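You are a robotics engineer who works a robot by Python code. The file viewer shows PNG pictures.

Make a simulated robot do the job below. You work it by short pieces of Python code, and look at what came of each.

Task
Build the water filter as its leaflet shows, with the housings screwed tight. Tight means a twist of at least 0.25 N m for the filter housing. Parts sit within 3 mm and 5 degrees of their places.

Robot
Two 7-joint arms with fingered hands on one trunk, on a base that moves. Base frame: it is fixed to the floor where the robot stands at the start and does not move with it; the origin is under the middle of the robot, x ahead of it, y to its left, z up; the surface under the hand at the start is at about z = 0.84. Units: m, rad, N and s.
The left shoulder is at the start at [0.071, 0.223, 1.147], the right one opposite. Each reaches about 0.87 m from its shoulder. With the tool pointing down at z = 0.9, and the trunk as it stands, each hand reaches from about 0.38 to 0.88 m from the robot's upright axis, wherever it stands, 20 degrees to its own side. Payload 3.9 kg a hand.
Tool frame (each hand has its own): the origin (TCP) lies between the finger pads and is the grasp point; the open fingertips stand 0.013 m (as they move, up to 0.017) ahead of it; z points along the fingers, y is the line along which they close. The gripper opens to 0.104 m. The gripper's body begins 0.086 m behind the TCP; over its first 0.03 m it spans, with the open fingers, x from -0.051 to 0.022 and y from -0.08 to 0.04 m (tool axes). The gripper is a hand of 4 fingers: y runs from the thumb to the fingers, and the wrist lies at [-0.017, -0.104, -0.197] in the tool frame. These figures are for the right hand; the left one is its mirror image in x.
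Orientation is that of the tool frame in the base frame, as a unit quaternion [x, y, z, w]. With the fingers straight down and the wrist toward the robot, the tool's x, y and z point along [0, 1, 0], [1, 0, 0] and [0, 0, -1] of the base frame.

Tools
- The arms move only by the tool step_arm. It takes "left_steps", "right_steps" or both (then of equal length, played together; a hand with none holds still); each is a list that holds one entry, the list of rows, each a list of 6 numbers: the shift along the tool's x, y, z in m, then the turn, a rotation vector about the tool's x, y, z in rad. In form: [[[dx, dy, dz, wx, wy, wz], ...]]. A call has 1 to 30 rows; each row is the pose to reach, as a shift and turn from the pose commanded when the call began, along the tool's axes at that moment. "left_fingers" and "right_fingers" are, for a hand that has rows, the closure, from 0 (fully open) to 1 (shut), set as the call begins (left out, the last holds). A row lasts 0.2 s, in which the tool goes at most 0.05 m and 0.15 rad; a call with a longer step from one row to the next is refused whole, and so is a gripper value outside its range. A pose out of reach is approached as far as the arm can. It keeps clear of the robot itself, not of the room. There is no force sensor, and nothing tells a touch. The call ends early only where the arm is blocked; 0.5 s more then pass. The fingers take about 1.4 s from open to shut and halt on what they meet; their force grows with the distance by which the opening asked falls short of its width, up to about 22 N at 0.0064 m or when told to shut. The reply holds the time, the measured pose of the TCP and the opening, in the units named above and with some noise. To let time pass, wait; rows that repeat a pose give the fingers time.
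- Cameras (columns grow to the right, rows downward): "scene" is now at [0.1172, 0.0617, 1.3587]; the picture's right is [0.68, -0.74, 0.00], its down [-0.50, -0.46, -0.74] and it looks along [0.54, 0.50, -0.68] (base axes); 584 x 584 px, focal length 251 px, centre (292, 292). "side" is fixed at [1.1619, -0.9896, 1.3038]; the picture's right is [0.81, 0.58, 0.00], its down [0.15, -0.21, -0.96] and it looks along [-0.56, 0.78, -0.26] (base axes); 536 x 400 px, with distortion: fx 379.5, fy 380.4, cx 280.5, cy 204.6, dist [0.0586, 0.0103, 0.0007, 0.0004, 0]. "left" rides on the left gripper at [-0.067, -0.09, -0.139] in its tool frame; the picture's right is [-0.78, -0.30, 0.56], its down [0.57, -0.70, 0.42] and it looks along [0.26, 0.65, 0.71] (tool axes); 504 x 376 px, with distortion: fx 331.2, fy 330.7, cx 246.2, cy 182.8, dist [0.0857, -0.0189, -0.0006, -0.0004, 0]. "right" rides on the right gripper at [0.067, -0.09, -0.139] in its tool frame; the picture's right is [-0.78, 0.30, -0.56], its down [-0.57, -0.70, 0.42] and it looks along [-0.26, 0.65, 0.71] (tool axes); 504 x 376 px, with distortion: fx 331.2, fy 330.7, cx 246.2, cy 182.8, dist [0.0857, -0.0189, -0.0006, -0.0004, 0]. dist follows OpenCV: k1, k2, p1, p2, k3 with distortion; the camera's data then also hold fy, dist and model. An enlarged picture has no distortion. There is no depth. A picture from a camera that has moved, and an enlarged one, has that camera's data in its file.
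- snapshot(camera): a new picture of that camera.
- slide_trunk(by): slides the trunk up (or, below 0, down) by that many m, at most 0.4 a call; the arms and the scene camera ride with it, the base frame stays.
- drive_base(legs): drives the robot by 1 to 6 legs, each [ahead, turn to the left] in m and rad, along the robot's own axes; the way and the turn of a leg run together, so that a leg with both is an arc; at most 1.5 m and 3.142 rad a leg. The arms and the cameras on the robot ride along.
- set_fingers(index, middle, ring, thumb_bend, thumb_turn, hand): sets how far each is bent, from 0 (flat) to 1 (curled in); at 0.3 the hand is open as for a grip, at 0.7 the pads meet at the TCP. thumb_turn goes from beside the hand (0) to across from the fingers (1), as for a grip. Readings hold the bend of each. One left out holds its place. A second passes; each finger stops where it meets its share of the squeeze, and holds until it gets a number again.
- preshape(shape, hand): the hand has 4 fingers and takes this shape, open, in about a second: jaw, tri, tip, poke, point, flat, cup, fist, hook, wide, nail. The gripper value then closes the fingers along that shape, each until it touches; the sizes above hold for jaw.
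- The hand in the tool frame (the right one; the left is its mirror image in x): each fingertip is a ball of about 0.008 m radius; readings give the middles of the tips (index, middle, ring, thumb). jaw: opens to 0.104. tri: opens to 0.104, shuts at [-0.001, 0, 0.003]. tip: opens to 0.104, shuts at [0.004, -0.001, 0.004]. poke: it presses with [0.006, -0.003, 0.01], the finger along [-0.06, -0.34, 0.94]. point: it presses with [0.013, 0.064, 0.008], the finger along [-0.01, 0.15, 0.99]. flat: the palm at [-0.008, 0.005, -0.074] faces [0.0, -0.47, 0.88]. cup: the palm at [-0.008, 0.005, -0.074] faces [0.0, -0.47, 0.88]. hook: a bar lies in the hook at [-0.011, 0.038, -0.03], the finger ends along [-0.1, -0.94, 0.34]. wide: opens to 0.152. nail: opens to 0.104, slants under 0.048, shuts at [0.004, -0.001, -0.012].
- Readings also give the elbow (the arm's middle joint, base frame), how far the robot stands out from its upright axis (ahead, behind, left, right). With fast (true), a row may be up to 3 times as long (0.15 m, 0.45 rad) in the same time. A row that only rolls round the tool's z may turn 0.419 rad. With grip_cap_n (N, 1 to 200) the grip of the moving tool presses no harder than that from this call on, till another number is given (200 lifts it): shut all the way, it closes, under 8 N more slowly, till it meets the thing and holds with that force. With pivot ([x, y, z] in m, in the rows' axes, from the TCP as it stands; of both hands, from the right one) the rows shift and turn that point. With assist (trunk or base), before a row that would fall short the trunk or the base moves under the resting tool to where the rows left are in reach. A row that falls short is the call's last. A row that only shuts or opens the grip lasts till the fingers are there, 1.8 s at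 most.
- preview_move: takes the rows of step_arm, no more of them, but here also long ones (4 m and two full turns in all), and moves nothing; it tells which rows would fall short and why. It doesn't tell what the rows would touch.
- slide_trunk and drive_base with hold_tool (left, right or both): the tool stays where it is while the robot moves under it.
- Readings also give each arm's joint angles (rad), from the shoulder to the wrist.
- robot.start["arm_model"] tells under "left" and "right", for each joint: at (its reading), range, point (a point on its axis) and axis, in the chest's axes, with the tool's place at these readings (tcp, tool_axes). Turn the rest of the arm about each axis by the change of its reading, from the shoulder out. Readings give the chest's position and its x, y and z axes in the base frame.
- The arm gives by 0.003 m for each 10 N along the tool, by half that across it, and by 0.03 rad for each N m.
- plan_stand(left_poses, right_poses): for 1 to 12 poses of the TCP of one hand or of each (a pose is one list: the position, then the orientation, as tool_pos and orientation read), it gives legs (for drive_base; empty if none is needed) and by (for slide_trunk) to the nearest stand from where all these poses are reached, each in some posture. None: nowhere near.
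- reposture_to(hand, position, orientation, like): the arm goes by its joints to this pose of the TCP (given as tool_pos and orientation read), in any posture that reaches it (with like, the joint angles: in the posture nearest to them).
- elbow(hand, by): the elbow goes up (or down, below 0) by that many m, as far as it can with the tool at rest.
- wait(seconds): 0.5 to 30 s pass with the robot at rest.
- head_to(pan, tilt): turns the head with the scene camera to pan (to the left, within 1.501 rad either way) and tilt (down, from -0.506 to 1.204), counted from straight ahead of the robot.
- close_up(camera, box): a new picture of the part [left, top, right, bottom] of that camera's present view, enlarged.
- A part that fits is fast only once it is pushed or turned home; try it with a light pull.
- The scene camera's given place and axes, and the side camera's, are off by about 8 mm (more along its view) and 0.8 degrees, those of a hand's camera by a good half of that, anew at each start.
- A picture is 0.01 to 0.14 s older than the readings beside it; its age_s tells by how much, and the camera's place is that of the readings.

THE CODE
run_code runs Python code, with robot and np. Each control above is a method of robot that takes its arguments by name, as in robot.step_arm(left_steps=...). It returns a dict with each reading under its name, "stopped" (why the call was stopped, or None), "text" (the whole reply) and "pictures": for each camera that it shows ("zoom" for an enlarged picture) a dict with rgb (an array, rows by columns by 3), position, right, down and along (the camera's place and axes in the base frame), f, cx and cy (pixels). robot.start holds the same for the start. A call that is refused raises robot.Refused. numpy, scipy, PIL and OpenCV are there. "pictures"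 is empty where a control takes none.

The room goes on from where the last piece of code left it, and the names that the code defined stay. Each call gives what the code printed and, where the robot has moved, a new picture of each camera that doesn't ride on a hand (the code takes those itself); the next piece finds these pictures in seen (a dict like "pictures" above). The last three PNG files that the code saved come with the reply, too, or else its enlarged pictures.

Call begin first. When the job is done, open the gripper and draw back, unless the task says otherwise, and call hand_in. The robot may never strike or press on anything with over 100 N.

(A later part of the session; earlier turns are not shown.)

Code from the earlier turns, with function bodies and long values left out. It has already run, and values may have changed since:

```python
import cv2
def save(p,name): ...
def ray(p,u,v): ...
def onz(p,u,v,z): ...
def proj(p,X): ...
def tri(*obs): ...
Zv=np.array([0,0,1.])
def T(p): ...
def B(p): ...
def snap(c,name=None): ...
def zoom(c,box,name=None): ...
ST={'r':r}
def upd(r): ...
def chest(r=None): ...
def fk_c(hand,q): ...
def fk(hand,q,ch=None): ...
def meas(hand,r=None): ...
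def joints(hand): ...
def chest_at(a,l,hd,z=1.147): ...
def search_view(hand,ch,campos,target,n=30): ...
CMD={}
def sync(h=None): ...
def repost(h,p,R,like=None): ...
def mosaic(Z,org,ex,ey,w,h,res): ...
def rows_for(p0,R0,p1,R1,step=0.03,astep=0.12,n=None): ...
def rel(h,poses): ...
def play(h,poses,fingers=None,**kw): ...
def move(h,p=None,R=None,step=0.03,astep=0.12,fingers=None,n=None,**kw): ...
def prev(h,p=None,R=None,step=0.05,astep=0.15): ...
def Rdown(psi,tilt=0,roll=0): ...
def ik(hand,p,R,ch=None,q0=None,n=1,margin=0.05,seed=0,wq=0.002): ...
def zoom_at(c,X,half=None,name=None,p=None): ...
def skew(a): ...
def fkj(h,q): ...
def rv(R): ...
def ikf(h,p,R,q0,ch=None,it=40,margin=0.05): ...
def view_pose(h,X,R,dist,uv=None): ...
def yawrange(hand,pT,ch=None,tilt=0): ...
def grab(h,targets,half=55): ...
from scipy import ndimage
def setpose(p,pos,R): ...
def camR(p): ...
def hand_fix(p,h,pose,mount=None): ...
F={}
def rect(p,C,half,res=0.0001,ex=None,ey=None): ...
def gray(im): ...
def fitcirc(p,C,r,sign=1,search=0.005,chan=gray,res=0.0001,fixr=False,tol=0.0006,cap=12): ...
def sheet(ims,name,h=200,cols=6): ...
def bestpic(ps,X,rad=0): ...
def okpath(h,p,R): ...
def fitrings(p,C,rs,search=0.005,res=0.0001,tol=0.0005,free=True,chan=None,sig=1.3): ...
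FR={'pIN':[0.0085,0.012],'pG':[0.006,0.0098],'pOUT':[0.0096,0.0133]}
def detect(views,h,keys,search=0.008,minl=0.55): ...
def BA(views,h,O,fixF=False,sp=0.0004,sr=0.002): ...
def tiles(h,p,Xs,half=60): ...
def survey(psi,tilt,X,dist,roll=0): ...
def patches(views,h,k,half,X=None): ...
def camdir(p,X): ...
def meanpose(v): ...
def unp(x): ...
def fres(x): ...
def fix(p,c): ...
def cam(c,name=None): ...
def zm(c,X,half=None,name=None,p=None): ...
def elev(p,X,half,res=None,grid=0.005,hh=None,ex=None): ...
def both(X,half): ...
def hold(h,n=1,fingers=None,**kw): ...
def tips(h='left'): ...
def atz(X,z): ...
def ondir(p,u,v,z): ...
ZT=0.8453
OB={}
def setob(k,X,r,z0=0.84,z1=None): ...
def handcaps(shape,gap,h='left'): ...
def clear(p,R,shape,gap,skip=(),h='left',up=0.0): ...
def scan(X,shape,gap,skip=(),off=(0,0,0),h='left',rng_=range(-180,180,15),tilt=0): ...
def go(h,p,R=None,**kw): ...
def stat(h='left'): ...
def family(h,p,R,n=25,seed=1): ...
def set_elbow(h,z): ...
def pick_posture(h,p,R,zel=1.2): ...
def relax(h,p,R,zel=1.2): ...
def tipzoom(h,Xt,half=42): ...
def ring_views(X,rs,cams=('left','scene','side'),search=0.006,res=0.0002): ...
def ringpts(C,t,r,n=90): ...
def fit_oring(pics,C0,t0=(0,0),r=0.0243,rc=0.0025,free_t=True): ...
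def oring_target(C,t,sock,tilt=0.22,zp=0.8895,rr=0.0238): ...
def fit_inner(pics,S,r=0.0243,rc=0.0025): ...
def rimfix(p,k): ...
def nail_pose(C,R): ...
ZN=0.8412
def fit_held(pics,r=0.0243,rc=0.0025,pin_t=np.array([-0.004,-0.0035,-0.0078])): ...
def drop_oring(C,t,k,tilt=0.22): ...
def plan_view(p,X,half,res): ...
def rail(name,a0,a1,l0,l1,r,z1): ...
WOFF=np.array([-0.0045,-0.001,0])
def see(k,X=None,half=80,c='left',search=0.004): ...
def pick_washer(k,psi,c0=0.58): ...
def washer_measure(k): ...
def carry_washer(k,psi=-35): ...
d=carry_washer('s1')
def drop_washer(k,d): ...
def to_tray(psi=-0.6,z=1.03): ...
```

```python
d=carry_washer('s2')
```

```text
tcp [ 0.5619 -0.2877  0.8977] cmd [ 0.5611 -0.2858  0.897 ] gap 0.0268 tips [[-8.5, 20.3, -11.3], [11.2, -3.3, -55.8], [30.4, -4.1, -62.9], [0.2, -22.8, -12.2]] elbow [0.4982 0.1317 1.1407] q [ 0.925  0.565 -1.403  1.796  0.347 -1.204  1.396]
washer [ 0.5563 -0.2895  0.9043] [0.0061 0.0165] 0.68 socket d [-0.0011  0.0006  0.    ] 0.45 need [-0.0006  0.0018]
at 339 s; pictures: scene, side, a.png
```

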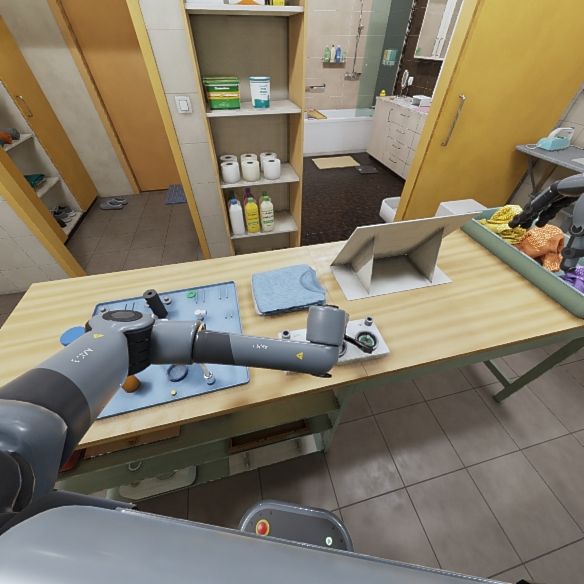

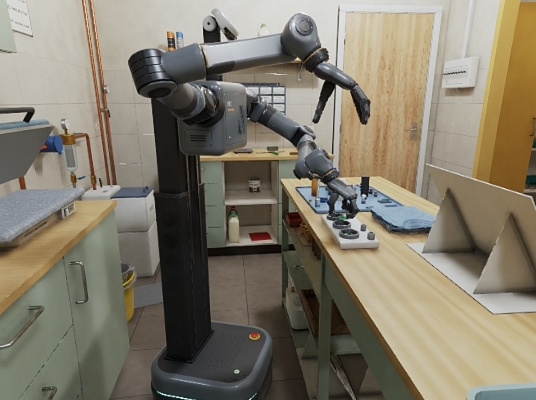

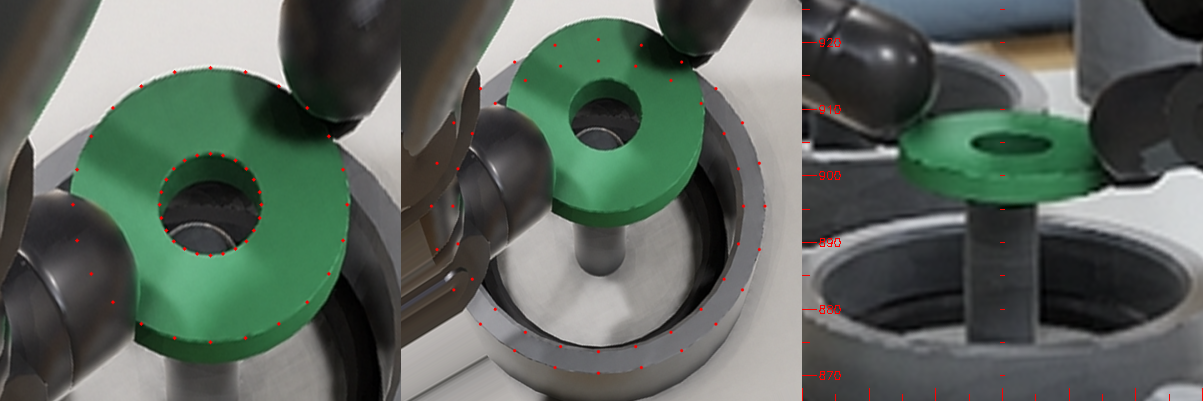

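```python
drop_washer('s2',np.array([-0.0009,0.0018,0]))
to_tray()
for tl in (0,-0.2):
  print('w3',tl,scan(atz(F['w3'],ZN+0.003),'nail',0.044,off=WOFF,skip=('rail0','rail1','rimfar'),tilt=tl,rng_=range(-105,0,10)))
```

```text
tcp [ 0.56   -0.2849  0.8821] cmd [ 0.5602 -0.284   0.882 ] gap 0.0269 tips [[-8.5, 20.3, -11.3], [11.2, -3.3, -55.8], [30.4, -4.1, -62.9], [-0.6, -23.0, -13.4]] elbow [0.4918 0.1332 1.1295] q [ 0.901  0.559 -1.417  1.772  0.318 -1.18   1.403]
w3 0 [(-45, 0.0121, 'c1_d'), (-35, 0.0178, 'black'), (-25, 0.0188, 'black'), (-15, 0.0224, 'black'), (-5, 0.0251, 'black')]
w3 -0.2 [(-45, -0.0072, 'black'), (-35, -0.0074, 'black'), (-25, -0.0031, 'black'), (-15, 0.005, 'black'), (-5, 0.0147, 'black')]
at 348 s; pictures: scene, side, b.png
```

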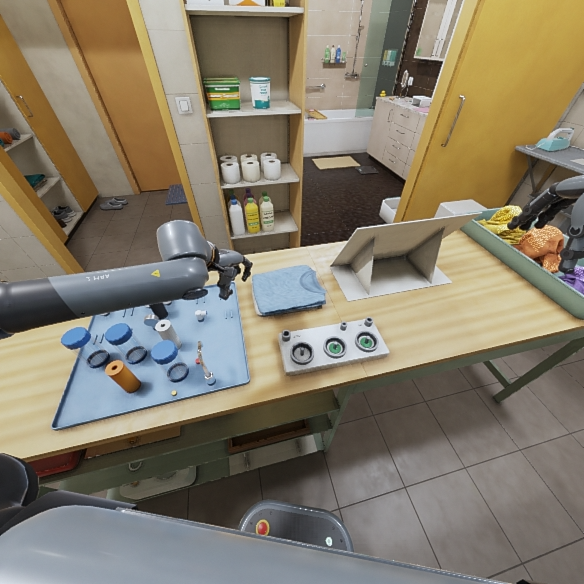

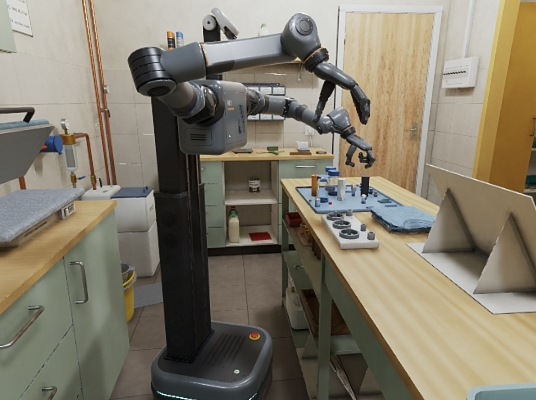

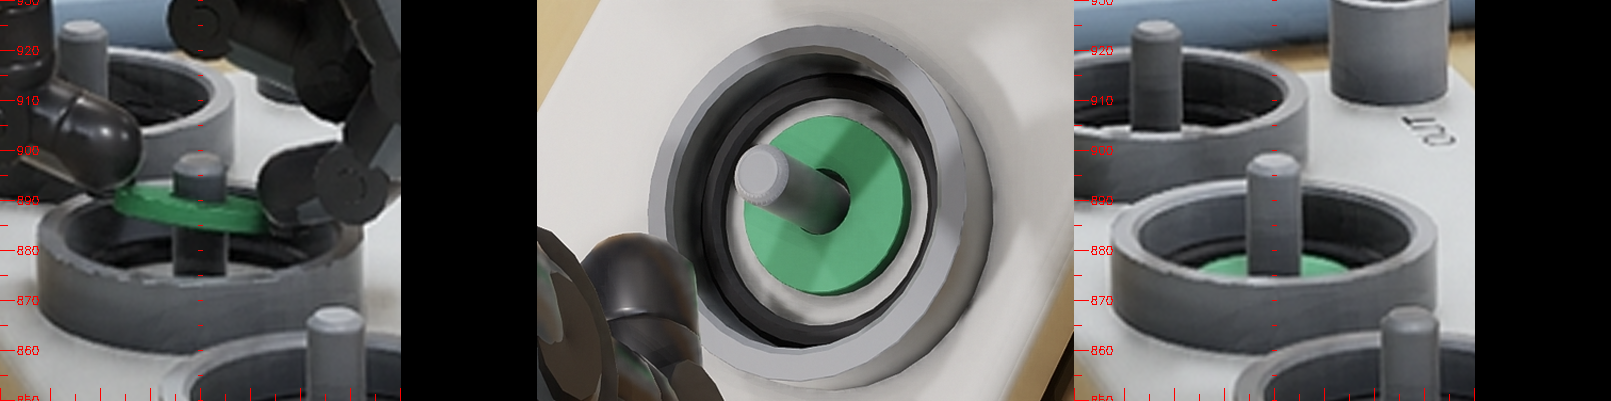

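```python
upd(robot.preshape(shape='poke',hand='left')); hold('left',2); stat(); print(ST['r']['left_bend'])
R=Rdown(np.radians(-10)); tp=tips()[0].copy()
go('left',atz(F['w3'],1.02)-R@tp,R)
go('left',atz(F['w3'],0.872)-R@tp,R,step=0.02); hold('left',2); stat()
X=atz(F['w3'],0.87)
sheet([zm('left',F['w3'],80)['rgb'],elev(zm('side',X),X,0.05),elev(zm('scene',X),X,0.05)],'a.png',401,3)
```

```text
tcp [ 0.6978 -0.0521  1.031 ] cmd [ 0.7  -0.05  1.03] gap 0.0 tips [[-5.9, -12.0, -2.3], [11.4, -3.6, -44.7], [30.4, -6.7, -54.5], [-17.3, -1.0, -34.3]] elbow [0.4569 0.333  1.2652] q [ 0.785  1.389 -0.995  2.154  0.867 -0.942  0.939]
[0.75, 0.93, 0.95, 1.0, 0.85]
tcp [0.9044 0.1194 0.8687] cmd [0.905  0.1185 0.8697] gap 0.0 tips [[-5.9, -12.9, -1.6], [11.4, -3.6, -44.7], [30.4, -6.7, -54.5], [-16.7, -2.2, -34.2]] elbow [0.4897 0.2566 1.1814] q [ 0.785  0.997 -1.079  1.065  0.984 -0.604  0.667]
at 357 s; pictures: scene, side, a.png
```

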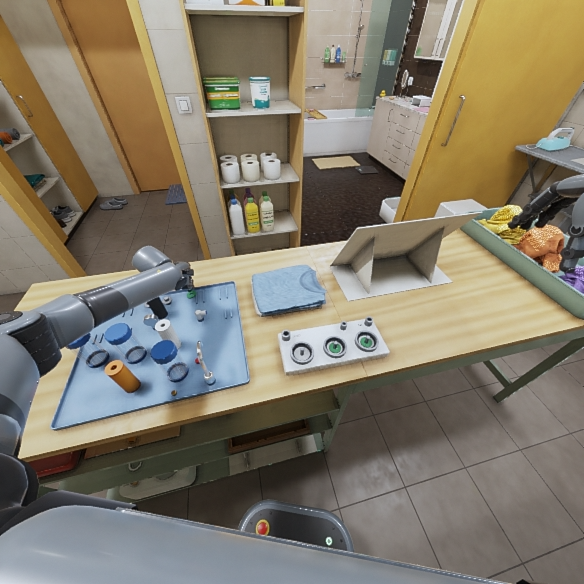

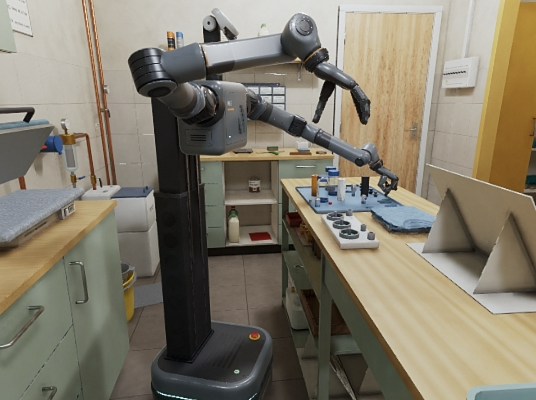

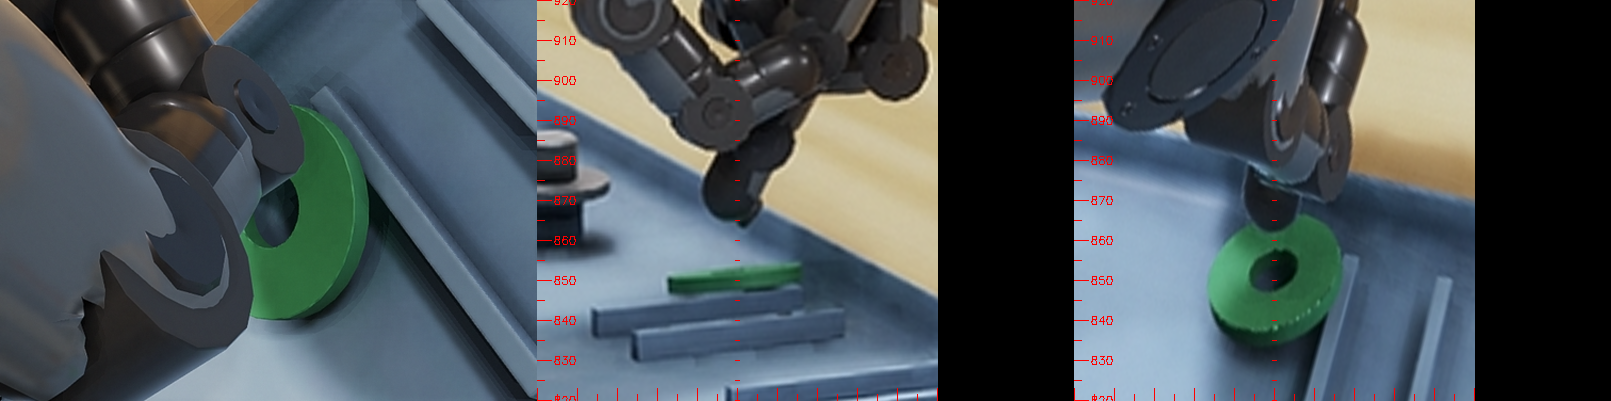

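```python
tp=np.array([-0.0059,-0.0125,-0.002])
path=[(0.8912,0.1148,0.8575),(0.890,0.122,0.8553),(0.86,0.123,0.855),(0.835,0.121,0.855),(0.815,0.103,0.855)]
for psi in (-10,0,10):
    print(psi,[clear(B(x)-Rdown(np.radians(psi))@tp,Rdown(np.radians(psi)),'tip',0.0,skip=('rail0','rail1')) for x in path])
print(scan(B([0.817,0.104,ZN]),'nail',0.044,off=WOFF,rng_=range(-100,-30,10)))
```

```text
-10 [(-0.0036, 'rimfar_26'), (-0.0024, 'rimfar_27'), (0.0178, 'black'), (0.0159, 'black'), (0.0194, 'elb')]
0 [(-0.0044, 'rimfar_26'), (-0.0035, 'rimfar_28'), (0.0177, 'rimfar_28'), (0.016, 'black'), (0.0166, 'elb')]
10 [(-0.005, 'rimfar_27'), (-0.0037, 'rimfar_29'), (0.0155, 'c1'), (0.0143, 'c1'), (0.0142, 'elb')]
[(-90, 0.012, 'black'), (-80, 0.0092, 'black'), (-70, 0.0089, 'black'), (-60, 0.0069, 'rail1_0'), (-50, 0.0005, 'rail1_0'), (-40, -0.0035, 'rail1_0')]
at 357 s; pictures: none, as the robot has not moved
```

```python
R=CMD['left'][1]
for i,x in enumerate([(0.8912,0.1148,0.8575),(0.890,0.122,0.8553),(0.86,0.123,0.855)]):
    go('left',B(x)-R@tp,step=0.003); 
hold('left',2); stat()
X=B([0.86,0.123,0.86])
sheet([zm('left',atz(X,0.848),80)['rgb'],elev(zm('side',X),X,0.05),elev(zm('scene',X),X,0.05)],'a.png',401,3)
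```

```text
tcp [0.8721 0.1264 0.8533] cmd [0.8733 0.1266 0.853 ] gap 0.0 tips [[-6.0, -12.3, -2.1], [11.4, -3.6, -44.7], [30.4, -6.7, -54.5], [-16.9, -1.0, -34.1]] elbow [0.4689 0.2868 1.1806] q [ 0.693  1.082 -1.089  1.227  0.855 -0.579  0.84 ]
at 363 s; pictures: scene, side, a.png
```

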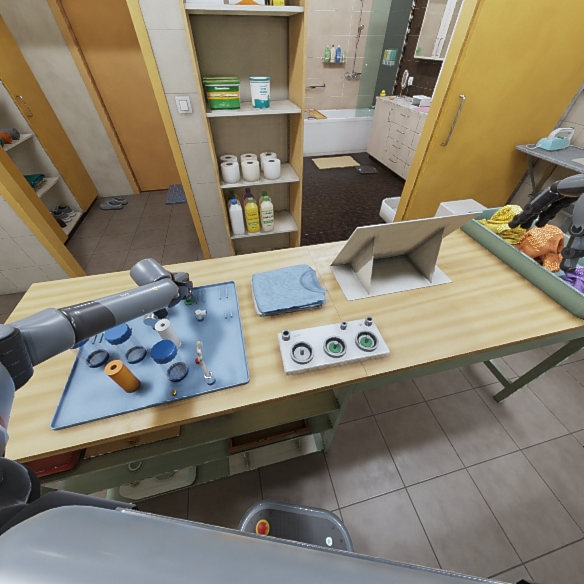

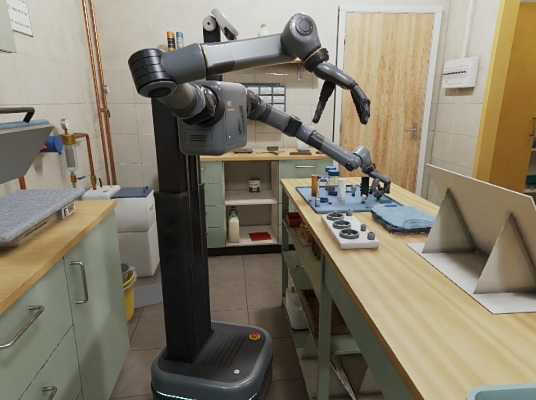

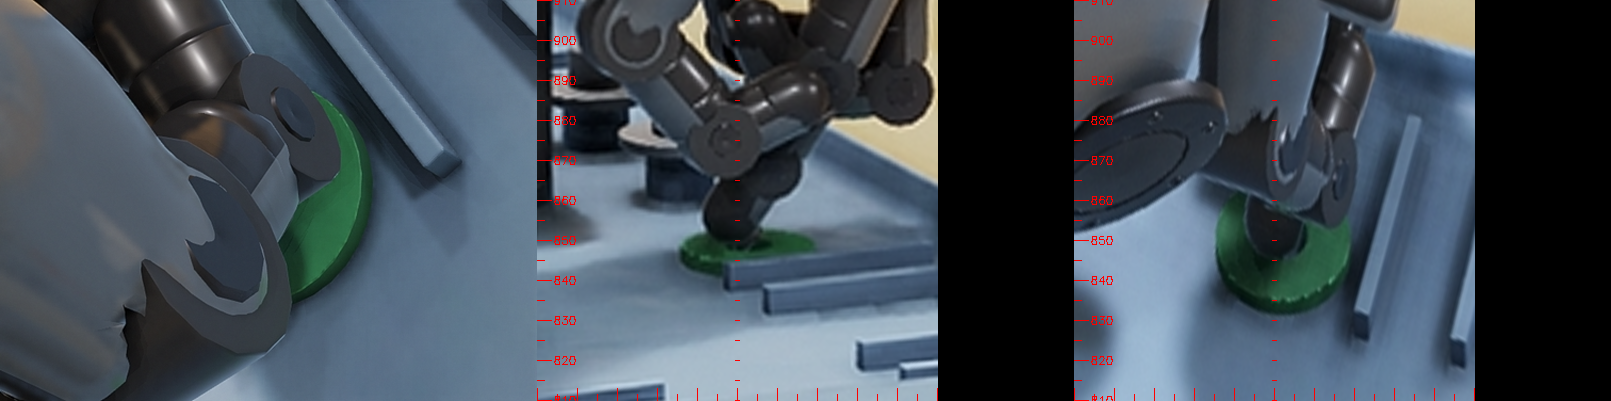

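```python
for x in [(0.828,0.121,0.855),(0.818,0.105,0.855),(0.818,0.092,0.855)]: go('left',B(x)-R@tp,step=0.004)
go('left',CMD['left'][0]+[0,0,0.02],step=0.005); go('left',atz(CMD['left'][0],1.02))
upd(robot.preshape(shape='nail',hand='left')); hold('left',1,0.58,grip_cap_n=10)
go('left',B([0.82,0.10,1.02]),Rdown(np.radians(-80))); hold('left',2)
FR['w3']=FR['w1']; o=see('w3',B([0.818,0.095,0.8486]),search=0.008); F['w3']=o['C']
print(scan(atz(F['w3'],ZN),'nail',0.044,off=WOFF,rng_=range(-95,-55,5)))
sheet([o['vis']],'a.png',300)
```

```text
Traceback (most recent call last):
  File "code75", line 6, in <module>
    FR['w3']=FR['w1']; o=see('w3',B([0.818,0.095,0.8486]),search=0.008); F['w3']=o['C']
                         ~~~^^^^^^^^^^^^^^^^^^^^^^^^^^^^^^^^^^^^^^^^^^^
  File "code66", line 3, in see
    X=F[k] if X is None else X; o=fitrings(zm(c,X,half),X,FR[k],search); print('see',k,T(o['C']),'d',T(o['C']-X),round(o['inl'],2)); return o
                                                                                         ~^^^^^
TypeError: 'NoneType' object is not subscriptable
at 377 s; pictures: scene, side, 801_zoom.png
```

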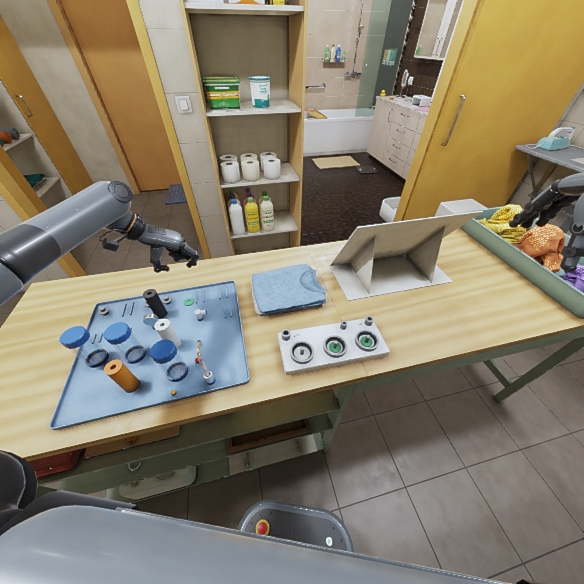

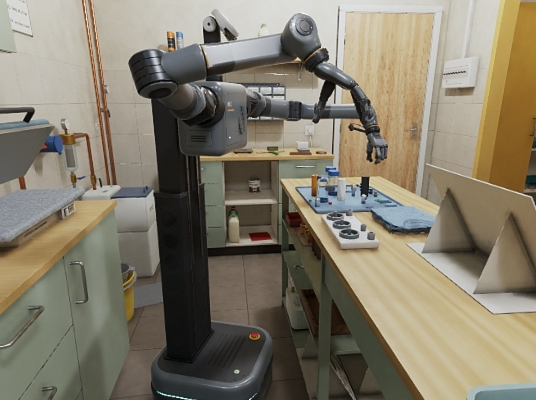

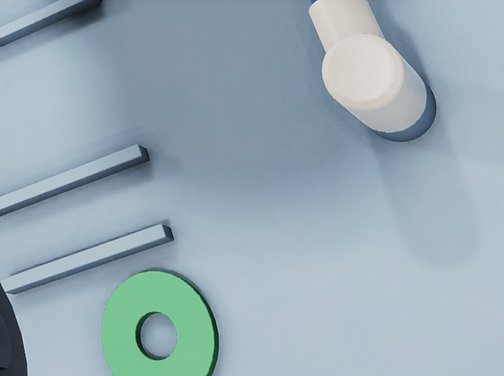

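```python
o=see('w3',B([0.857,0.122,0.8486]),search=0.008); F['w3']=o['C']
print(scan(atz(F['w3'],ZN),'nail',0.044,off=WOFF,rng_=range(-40,80,5)))
```

```text
see w3 [0.8583 0.1231 0.8486] d [0.0013 0.0011 0.    ] 0.83
[(-40, -0.0061, 'rail0_7'), (-35, -0.0053, 'rail0_7'), (-30, -0.0038, 'rail0_9'), (-25, -0.0031, 'rail0_9'), (-20, -0.0014, 'rail0_10'), (-15, 0.0011, 'rail0_10'), (-10, 0.0031, 'rimfar_26'), (-5, 0.0022, 'rimfar_27'), (0, 0.0017, 'rimfar_28'), (5, 0.0015, 'rimfar_29'), (10, 0.0017, 'rimfar_30'), (15, 0.0021, 'rimfar_30'), (20, 0.0027, 'rimfar_31'), (25, 0.0036, 'rimfar_32'), (30, 0.005, 'rimfar_33'), (35, 0.0067, 'rimfar_34'), (40, 0.0083, 'rail0_0'), (45, 0.006, 'rail0_0'), (50, 0.0037, 'rail0_0'), (55, 0.0014, 'rail0_0'), (60, -0.0009, 'rail0_0'), (65, -0.003, 'rail0_0'), (70, -0.0047, 'rail0_0'), (75, -0.0053, 'rail0_0')]
at 377 s; pictures: 804_zoom.png
```

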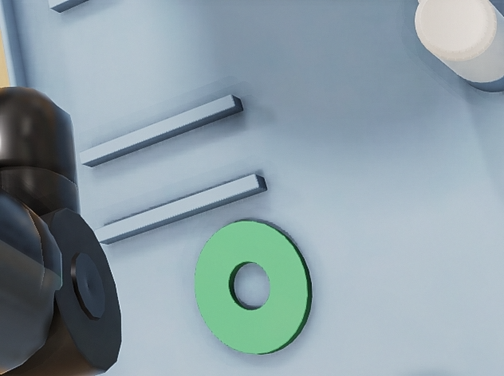

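```python
def see(k,X=None,half=80,c='left',search=0.004):
    X=F[k] if X is None else X; o=fitrings(zm(c,X,half),X,FR[k],search)
    if o is None: print('see',k,'nothing'); return dict(C=X,inl=0,r=None,vis=np.zeros((50,50,3)))
    print('see',k,T(o['C']),'d',T(o['C']-X),round(o['inl'],2)); return o
go('left',B([0.84,0.12,1.02]),Rdown(0.0))
pick_washer('w3',38)
```

```text
tcp [0.8571 0.1267 0.8712] cmd [0.8563 0.1272 0.87  ] gap 0.0439 tips [[-10.0, 29.2, -12.7], [10.9, -2.8, -45.7], [29.9, -7.1, -54.4], [-1.1, -30.5, -12.6]] elbow [0.4856 0.262  1.1745] q [ 0.77   1.004 -1.138  1.29   0.614 -1.189  1.765]
see w3 [0.8586 0.1212 0.8486] d [ 0.0003 -0.0018  0.    ] 0.96
tcp [0.8566 0.1245 0.8406] cmd [0.8565 0.1261 0.8412] gap 0.0439 tips [[-10.0, 29.2, -12.7], [10.9, -2.8, -45.7], [29.9, -7.1, -54.4], [-1.1, -30.5, -12.6]] elbow [0.4827 0.2484 1.1622] q [ 0.757  0.937 -1.155  1.196  0.583 -1.136  1.775]
tcp [0.8563 0.1249 0.8419] cmd [0.8565 0.1261 0.8412] gap 0.0272 tips [[-9.4, 20.0, -11.1], [10.6, -3.0, -52.1], [30.4, -6.2, -59.9], [0.2, -23.7, -13.3]] elbow [0.4827 0.2484 1.1622] q [ 0.757  0.937 -1.155  1.196  0.583 -1.138  1.775]
tcp [0.8572 0.1266 0.8625] cmd [0.8565 0.1261 0.862 ] gap 0.027 tips [[-9.4, 20.0, -11.1], [10.6, -3.0, -52.1], [30.4, -6.2, -59.9], [0.2, -23.7, -13.3]] elbow [0.4844 0.2538 1.1729] q [ 0.761  0.977 -1.129  1.258  0.597 -1.178  1.761]
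at 389 s; pictures: scene, side, a.png
```

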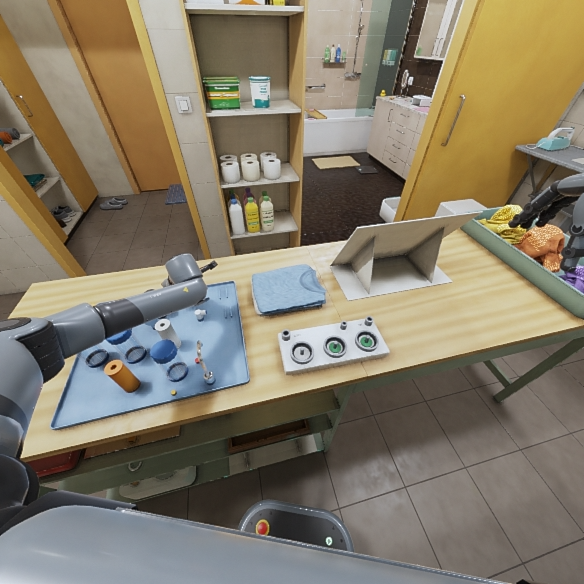

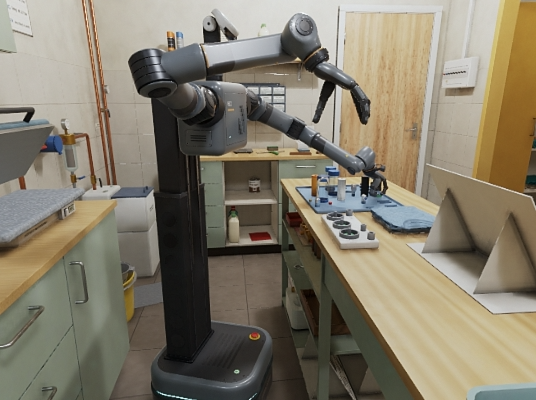

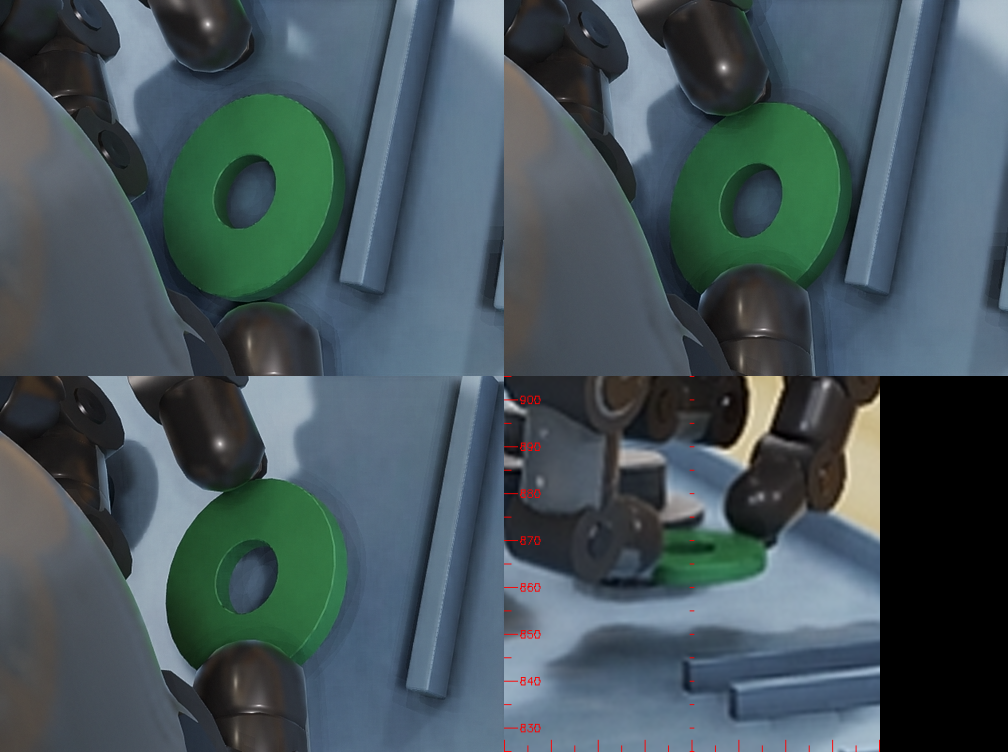

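```python
go('left',atz(CMD['left'][0],1.02),step=0.02); set_elbow('left',1.30); stat()
d=carry_washer('s3',-25)
```

```text
tcp [0.8577 0.1257 1.0196] cmd [0.8565 0.1261 1.02  ] gap 0.0266 tips [[-9.0, 20.1, -11.2], [10.6, -3.0, -52.1], [30.4, -6.2, -59.9], [-2.9, -24.5, -12.5]] elbow [0.4935 0.2853 1.3   ] q [ 1.194  1.302 -1.454  1.578  0.951 -1.283  1.78 ]
tcp [ 0.563  -0.1912  0.8975] cmd [ 0.5647 -0.1903  0.897 ] gap 0.0266 tips [[-8.4, 19.2, -10.6], [11.5, -3.6, -53.0], [30.4, -6.2, -59.9], [-1.0, -23.7, -11.9]] elbow [0.5159 0.201  1.1999] q [ 1.03   0.869 -1.623  2.061  0.325 -1.208  1.731]
washer [ 0.5592 -0.1937  0.9043] [0.0066 0.0168] 0.43 socket d [-0.0005 -0.0001  0.    ] 0.45 need [0.0012 0.0001]
at 400 s; pictures: scene, side, a.png
```

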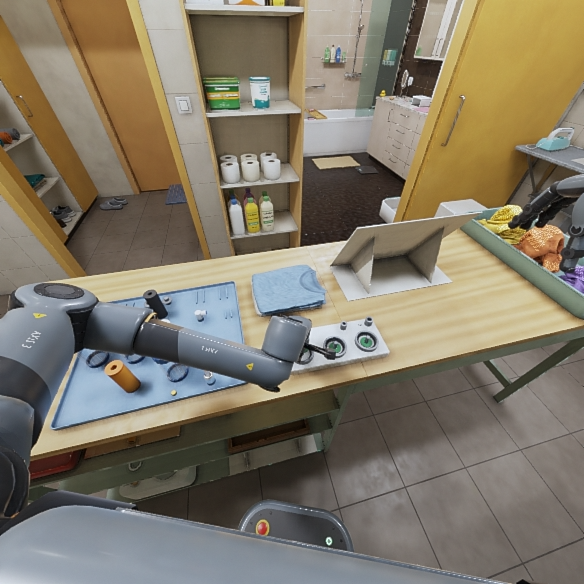

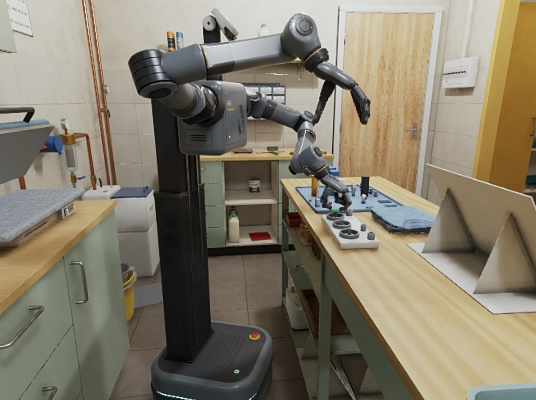

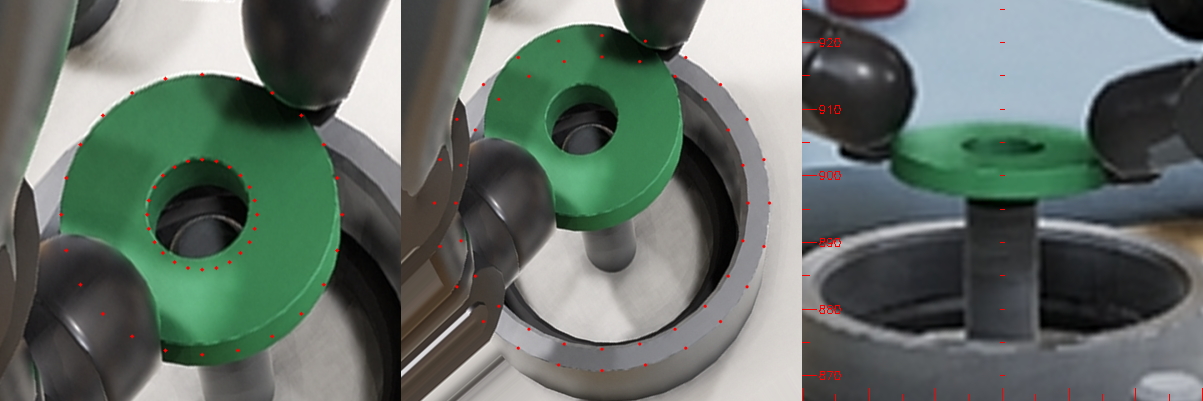

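```python
drop_washer('s3',np.array([0.0,-0.0004,0]))
to_tray(-0.6,1.04)
ims=[]
for k in ['s3','s2','s1']:
    X=atz(F[k],0.872); p=rimfix(zm('scene',X),k); o=fitrings(p,X,[0.017],0.003,res=0.0002); print(k,T(o['C']-X),o['r'],o['inl']); ims.append(p['rgb'])
sheet(ims,'a.png',400,3)
for k in ['white','black','orange']: print(k,scan(atz(F[k],0.9446-0.012),'tri',0.055,skip=(k,),rng_=range(-120,60,15)))
```

```text
tcp [ 0.5638 -0.1913  0.8827] cmd [ 0.5647 -0.1907  0.882 ] gap 0.0272 tips [[-9.4, 20.5, -10.6], [11.1, -3.0, -52.4], [30.4, -6.2, -59.9], [-0.8, -23.9, -13.0]] elbow [0.5144 0.1975 1.1886] q [ 1.007  0.848 -1.634  2.025  0.297 -1.192  1.738]
s3 [0.0013 0.0001 0.    ] [0.0169] 0.8166666666666667
s2 [ 0.0004 -0.001   0.    ] [0.0169] 0.8416666666666667
s1 [-0.0001 -0.0001  0.    ] [0.0169] 0.8583333333333333
white [(-120, 0.0227, 'h1'), (-105, 0.0228, 'h2'), (-90, 0.0187, 'h2'), (-75, 0.0196, 'h2'), (-60, 0.0251, 'h2'), (-45, 0.034, 'h2'), (-30, 0.027, 'h1'), (-15, 0.0178, 'h1'), (0, 0.0119, 'h1'), (15, 0.0108, 'h1'), (30, 0.0149, 'h1'), (45, 0.023, 'h1')]
black [(-90, 0.036, 'gauge'), (-75, 0.0289, 'gauge'), (-60, 0.0225, 'gauge'), (-45, 0.0178, 'gauge'), (-30, 0.0158, 'gauge'), (-15, 0.0156, 'gauge'), (0, 0.0157, 'gauge'), (15, 0.0173, 'gauge'), (30, 0.0217, 'gauge'), (45, 0.0279, 'gauge')]
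orange [(-120, 0.0295, 'h1'), (-105, 0.0226, 'h1'), (-90, 0.0222, 'h1'), (-75, 0.021, 'h2'), (-60, 0.0165, 'h2'), (-45, 0.0162, 'h2'), (-30, 0.0091, 'h2'), (-15, 0.0026, 'h2'), (0, 0.0035, 'h2'), (15, 0.009, 'h2'), (30, 0.011, 'h2'), (45, 0.0183, 'h2')]
at 409 s; pictures: scene, side, b.png, a.png
```

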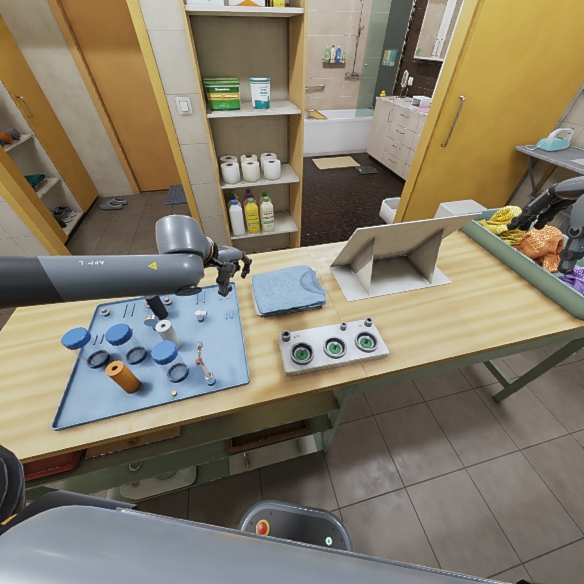

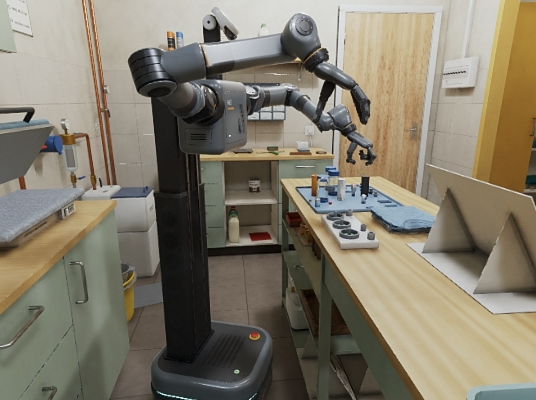

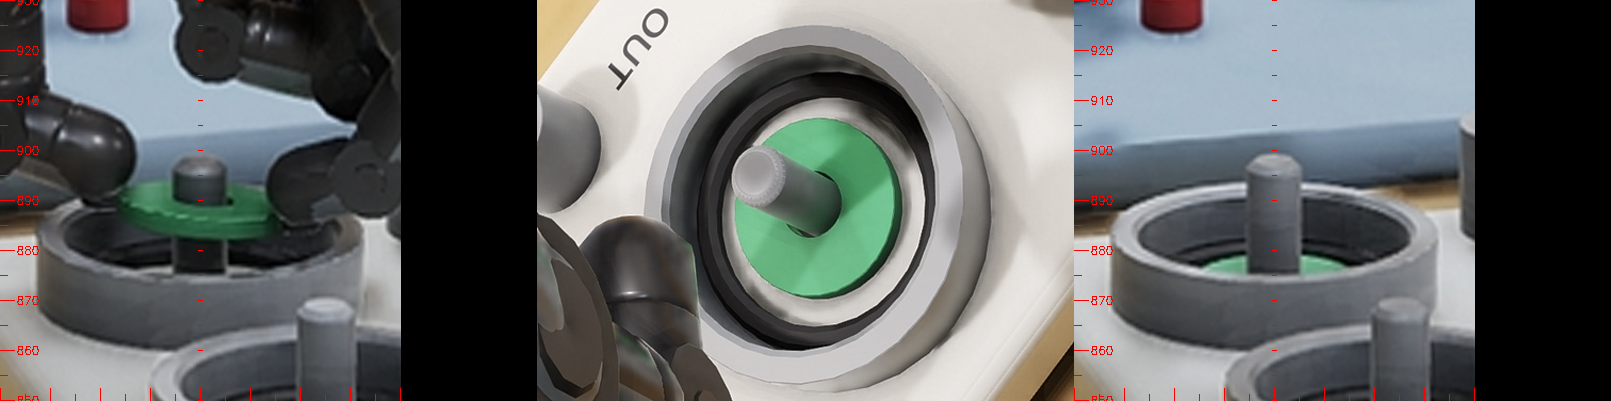

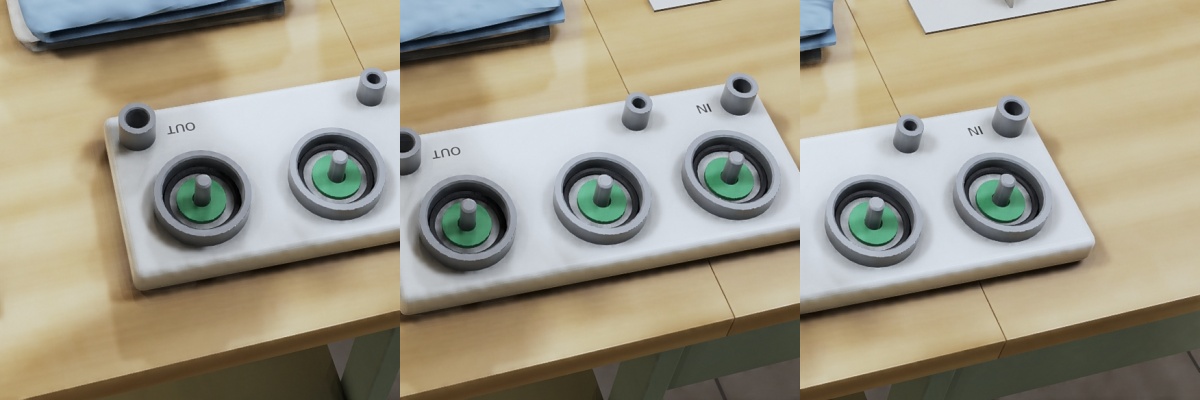

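```python
TOFF=np.array([0.0005,0.0,0])
def pick_cart(k,psi,c0=0.46,zg=0.932,cap=10):
    R=Rdown(np.radians(psi)); P=F[k]-R@TOFF
    go('left',atz(P,1.02),R,fingers=c0); go('left',atz(P,0.965),R,step=0.02); hold('left',2)
    o=see(k)
    if o['inl']>0.5: P=P+0.7*(o['C']-F[k])
    go('left',atz(P,zg),R,step=0.01); hold('left',2); stat()
    hold('left',1,1.0,grip_cap_n=cap); hold('left',2); stat()
    go('left',atz(P,zg+0.02),R,step=0.005); hold('left',1); stat()
    X=atz(F[k],0.92); OB.pop(k)
    sheet([cam('left')['rgb'],elev(zm('side',X),X,0.07,grid=0.01)],'a.png',401,2)
upd(robot.preshape(shape='tri',hand='left'))
pick_cart('white',-50)
```

```text
see white [0.6908 0.1588 0.9446] d [-0.0009  0.0007  0.    ] 0.75
tcp [0.6919 0.1584 0.932 ] cmd [0.6907 0.1582 0.932 ] gap 0.056 tips [[-9.2, 36.2, 4.4], [10.8, 35.4, 3.5], [30.5, -6.5, -54.2], [0.1, -37.2, 2.4]] elbow [0.3939 0.3788 1.3479] q [ 0.974  1.798 -1.59   2.023  1.656 -0.253 -0.148]
tcp [0.6918 0.1583 0.932 ] cmd [0.6907 0.1582 0.932 ] gap 0.0288 tips [[-9.5, 21.9, 5.1], [10.9, 21.0, 4.3], [29.6, -7.1, -62.7], [0.4, -24.7, 3.0]] elbow [0.3911 0.3795 1.3487] q [ 0.974  1.798 -1.59   2.023  1.656 -0.253 -0.148]
tcp [0.6903 0.1578 0.951 ] cmd [0.6907 0.1582 0.952 ] gap 0.0288 tips [[-9.5, 21.9, 5.1], [10.9, 21.0, 4.3], [30.6, -7.0, -63.8], [0.4, -24.7, 3.0]] elbow [0.3832 0.3795 1.3547] q [ 0.991  1.841 -1.562  2.054  1.703 -0.295 -0.175]
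at 419 s; pictures: scene, side, a.png
```

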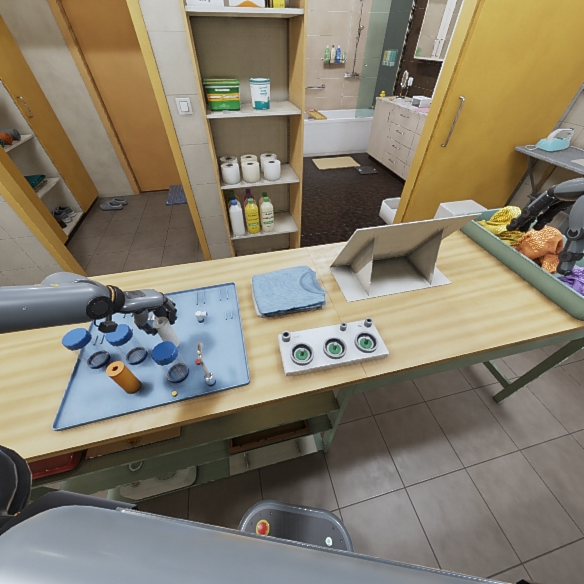

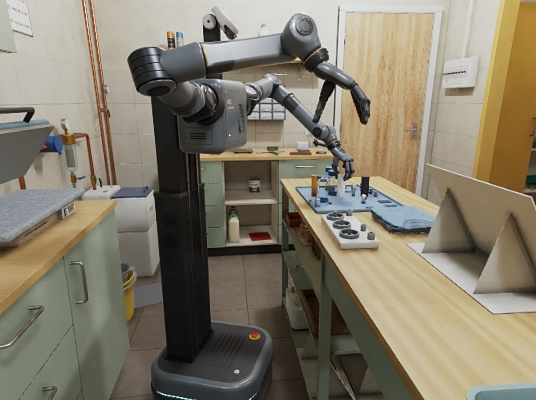

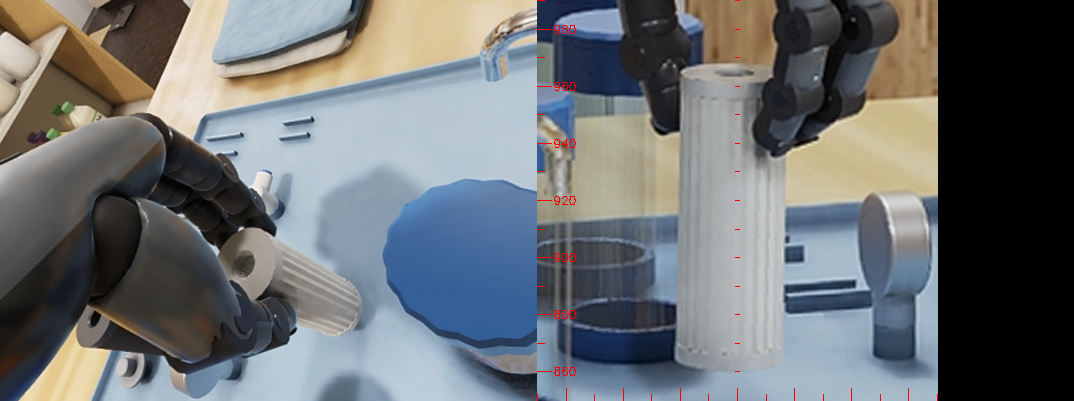

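```python
def edges_at(p,X,r,zs,res=0.0001,win=0.005):
    """sideways offset of an upright cylinder's outline from X, at heights zs, as seen by camera p"""
    d=X-p['position']; d[2]=0; d/=np.linalg.norm(d); ex=np.cross(d,Zv); out=[]
    xs=np.arange(-r-win,r+win+res/2,res); img=np.asarray(p['rgb']).astype(np.float32)
    for z in zs:
        prof=0
        for dz in np.linspace(-0.002,0.002,9):
            uv=proj(p,atz(X,z+dz)+xs[:,None]*ex); prof=prof+np.stack([ndimage.map_coordinates(img[...,c],uv.T[::-1],order=1) for c in range(3)],1)/9
        g=np.linalg.norm(np.gradient(ndimage.gaussian_filter1d(prof,2,axis=0),axis=0),axis=1); g=np.sqrt(g); best=(0,0,0)
        for w in np.arange(int(2*r/res)-8,int(2*r/res)+9):
            s_=g[:-w]*g[w:]; j=s_.argmax()
            if s_[j]>best[0]: best=(s_[j],(xs[j]+xs[j+w])/2,w*res/2)
        out.append(best)
    return ex,np.array(out)
def guides(im,half,xs,color=(0,255,0)):
    im=im.copy(); n=im.shape[1]//2
    for x in xs:
        xx=int(round(n+x/half*n))
        for y in range(0,im.shape[0],10): cv2.line(im,(xx,y),(xx,y+2),color,1)
    return im
def axis_offset(X,r,zs,cams=('side','scene'),half=0.06,zc=None):
    A=[];b=[];ims=[]
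    for c in cams:
        Y=atz(X,zc or np.mean(zs)); p=zm(c,Y); ex,o=edges_at(p,X,r,zs); print(c,'ex',T(ex)[:2].round(2),'off mm',(o[:,1]*1000).round(1),'r',(o[:,2]*1000).round(1),'s',o[:,0].round(1))
        A.append(T(ex)[:2]); b.append(o[:,1]); ims.append(guides(elev(p,Y,half,grid=0.01),half,[-r,r]))
    sol=np.linalg.lstsq(np.array(A),np.array(b),rcond=None)[0].T; print('offset (a,l) mm',(sol*1000).round(1).tolist())
    return sol,ims
def carry(k,psi,ztcp,zhigh=1.08,off=TOFF):
    go('left',atz(CMD['left'][0],zhigh),step=0.02)
    go('left',B([0.68,-0.08,zhigh]),Rdown(-1.1),step=0.025)
    R=Rdown(np.radians(psi)); P=F[k]-R@off
    go('left',atz(P,zhigh),R,step=0.025); go('left',atz(P,ztcp),R,step=0.015); hold('left',3); stat()
carry('s1',-95,0.932+(0.902-ZT))
sol,ims=axis_offset(F['s1'],0.019,[0.915,0.93,0.945,0.96],zc=0.93); sheet(ims,'a.png',401,3)
```

```text
tcp [ 0.5516 -0.3828  0.988 ] cmd [ 0.5523 -0.3832  0.9887] gap 0.0269 tips [[-9.5, 21.9, 5.1], [10.9, 21.0, 4.3], [30.3, -5.0, -64.4], [0.4, -24.7, 3.0]] elbow [0.5268 0.064  1.2571] q [ 1.381  0.506 -1.445  1.546  1.419 -0.712  0.063]
side ex [ 0.94 -0.33] off mm [-0.9 -1.4 -0.9 -0.5] r [18.6 19.  18.8 18.6] s [11.7  5.   3.9  7.9]
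scene ex [-0.67 -0.74] off mm [ 0.8  0.4  0.1 -0.4] r [18.8 18.8 18.8 19. ] s [ 8.2  5.5 11.5  6.1]
offset (a,l) mm [[-1.0, -0.2], [-1.2, 0.5], [-0.7, 0.5], [-0.2, 0.7]]
at 430 s; pictures: scene, side, a.png
```

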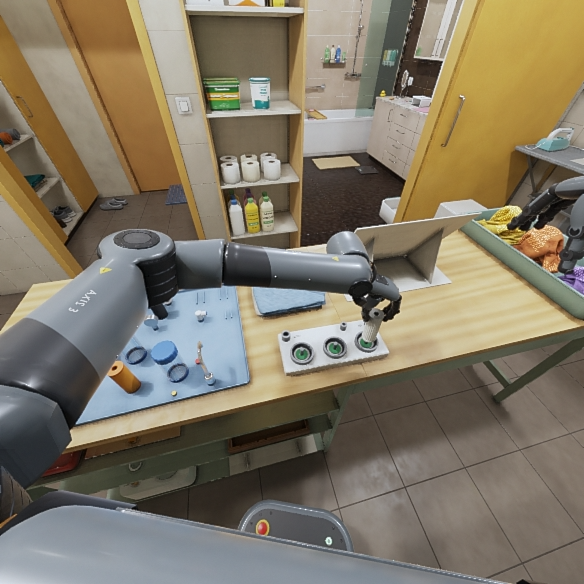

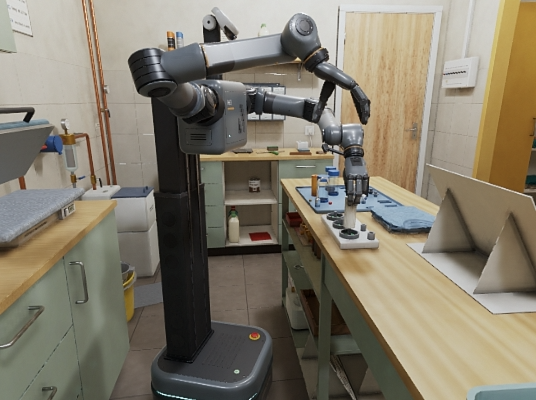

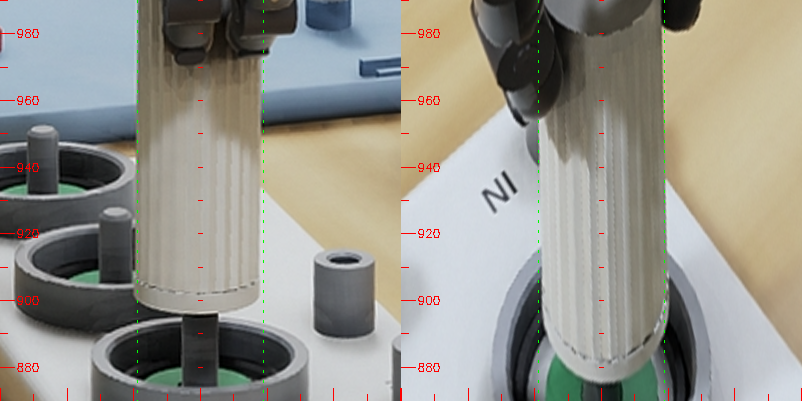

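```python
def lower(h,z,step=0.002,chunk=0.008,lim=0.003):
    while CMD[h][0][2]>z+1e-6:
        move(h,atz(CMD[h][0],max(z,CMD[h][0][2]-chunk)),step=step); e=meas(h)[0][2]-CMD[h][0][2]
        print('  z',CMD[h][0][2].round(4),'lag',round(e*1000,1),'tipz',(tips(h)[:,2]*1000).round(1))
        if e>lim: print('blocked?'); return False
    return True
go('left',CMD['left'][0]+B([0.0011,-0.0004,0]),step=0.002)
lower('left',0.9585); hold('left',2); stat()
sol,ims=axis_offset(F['s1'],0.019,[0.90,0.915,0.93],zc=0.925); sheet(ims,'a.png',401,3)
```

```text
z 0.9807 lag -1.5 tipz [  5.1   4.3 -64.4   3.5]
  z 0.9727 lag 0.8 tipz [  5.1   4.3 -64.4   3.5]
  z 0.9647 lag -0.3 tipz [  5.1   4.3 -64.4   3.1]
  z 0.9585 lag 1.2 tipz [  5.1   4.3 -64.4   3.1]
tcp [ 0.5525 -0.3856  0.9595] cmd [ 0.5534 -0.3836  0.9585] gap 0.0288 tips [[-9.6, 21.1, 4.0], [10.9, 21.0, 4.3], [30.3, -5.0, -64.4], [0.4, -25.9, 3.1]] elbow [0.5282 0.0584 1.2434] q [ 1.339  0.471 -1.466  1.497  1.391 -0.679  0.044]
side ex [ 0.94 -0.33] off mm [0.1 0.1 0.4] r [18.6 18.6 18.6] s [13.3 17.5 18.4]
scene ex [-0.67 -0.74] off mm [-0.7 -1.4 -1.5] r [18.8 19.4 19.3] s [24.4  5.3  7.4]
offset (a,l) mm [[0.4, 0.6], [0.6, 1.3], [0.9, 1.2]]
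at 435 s; pictures: scene, side, a.png
```

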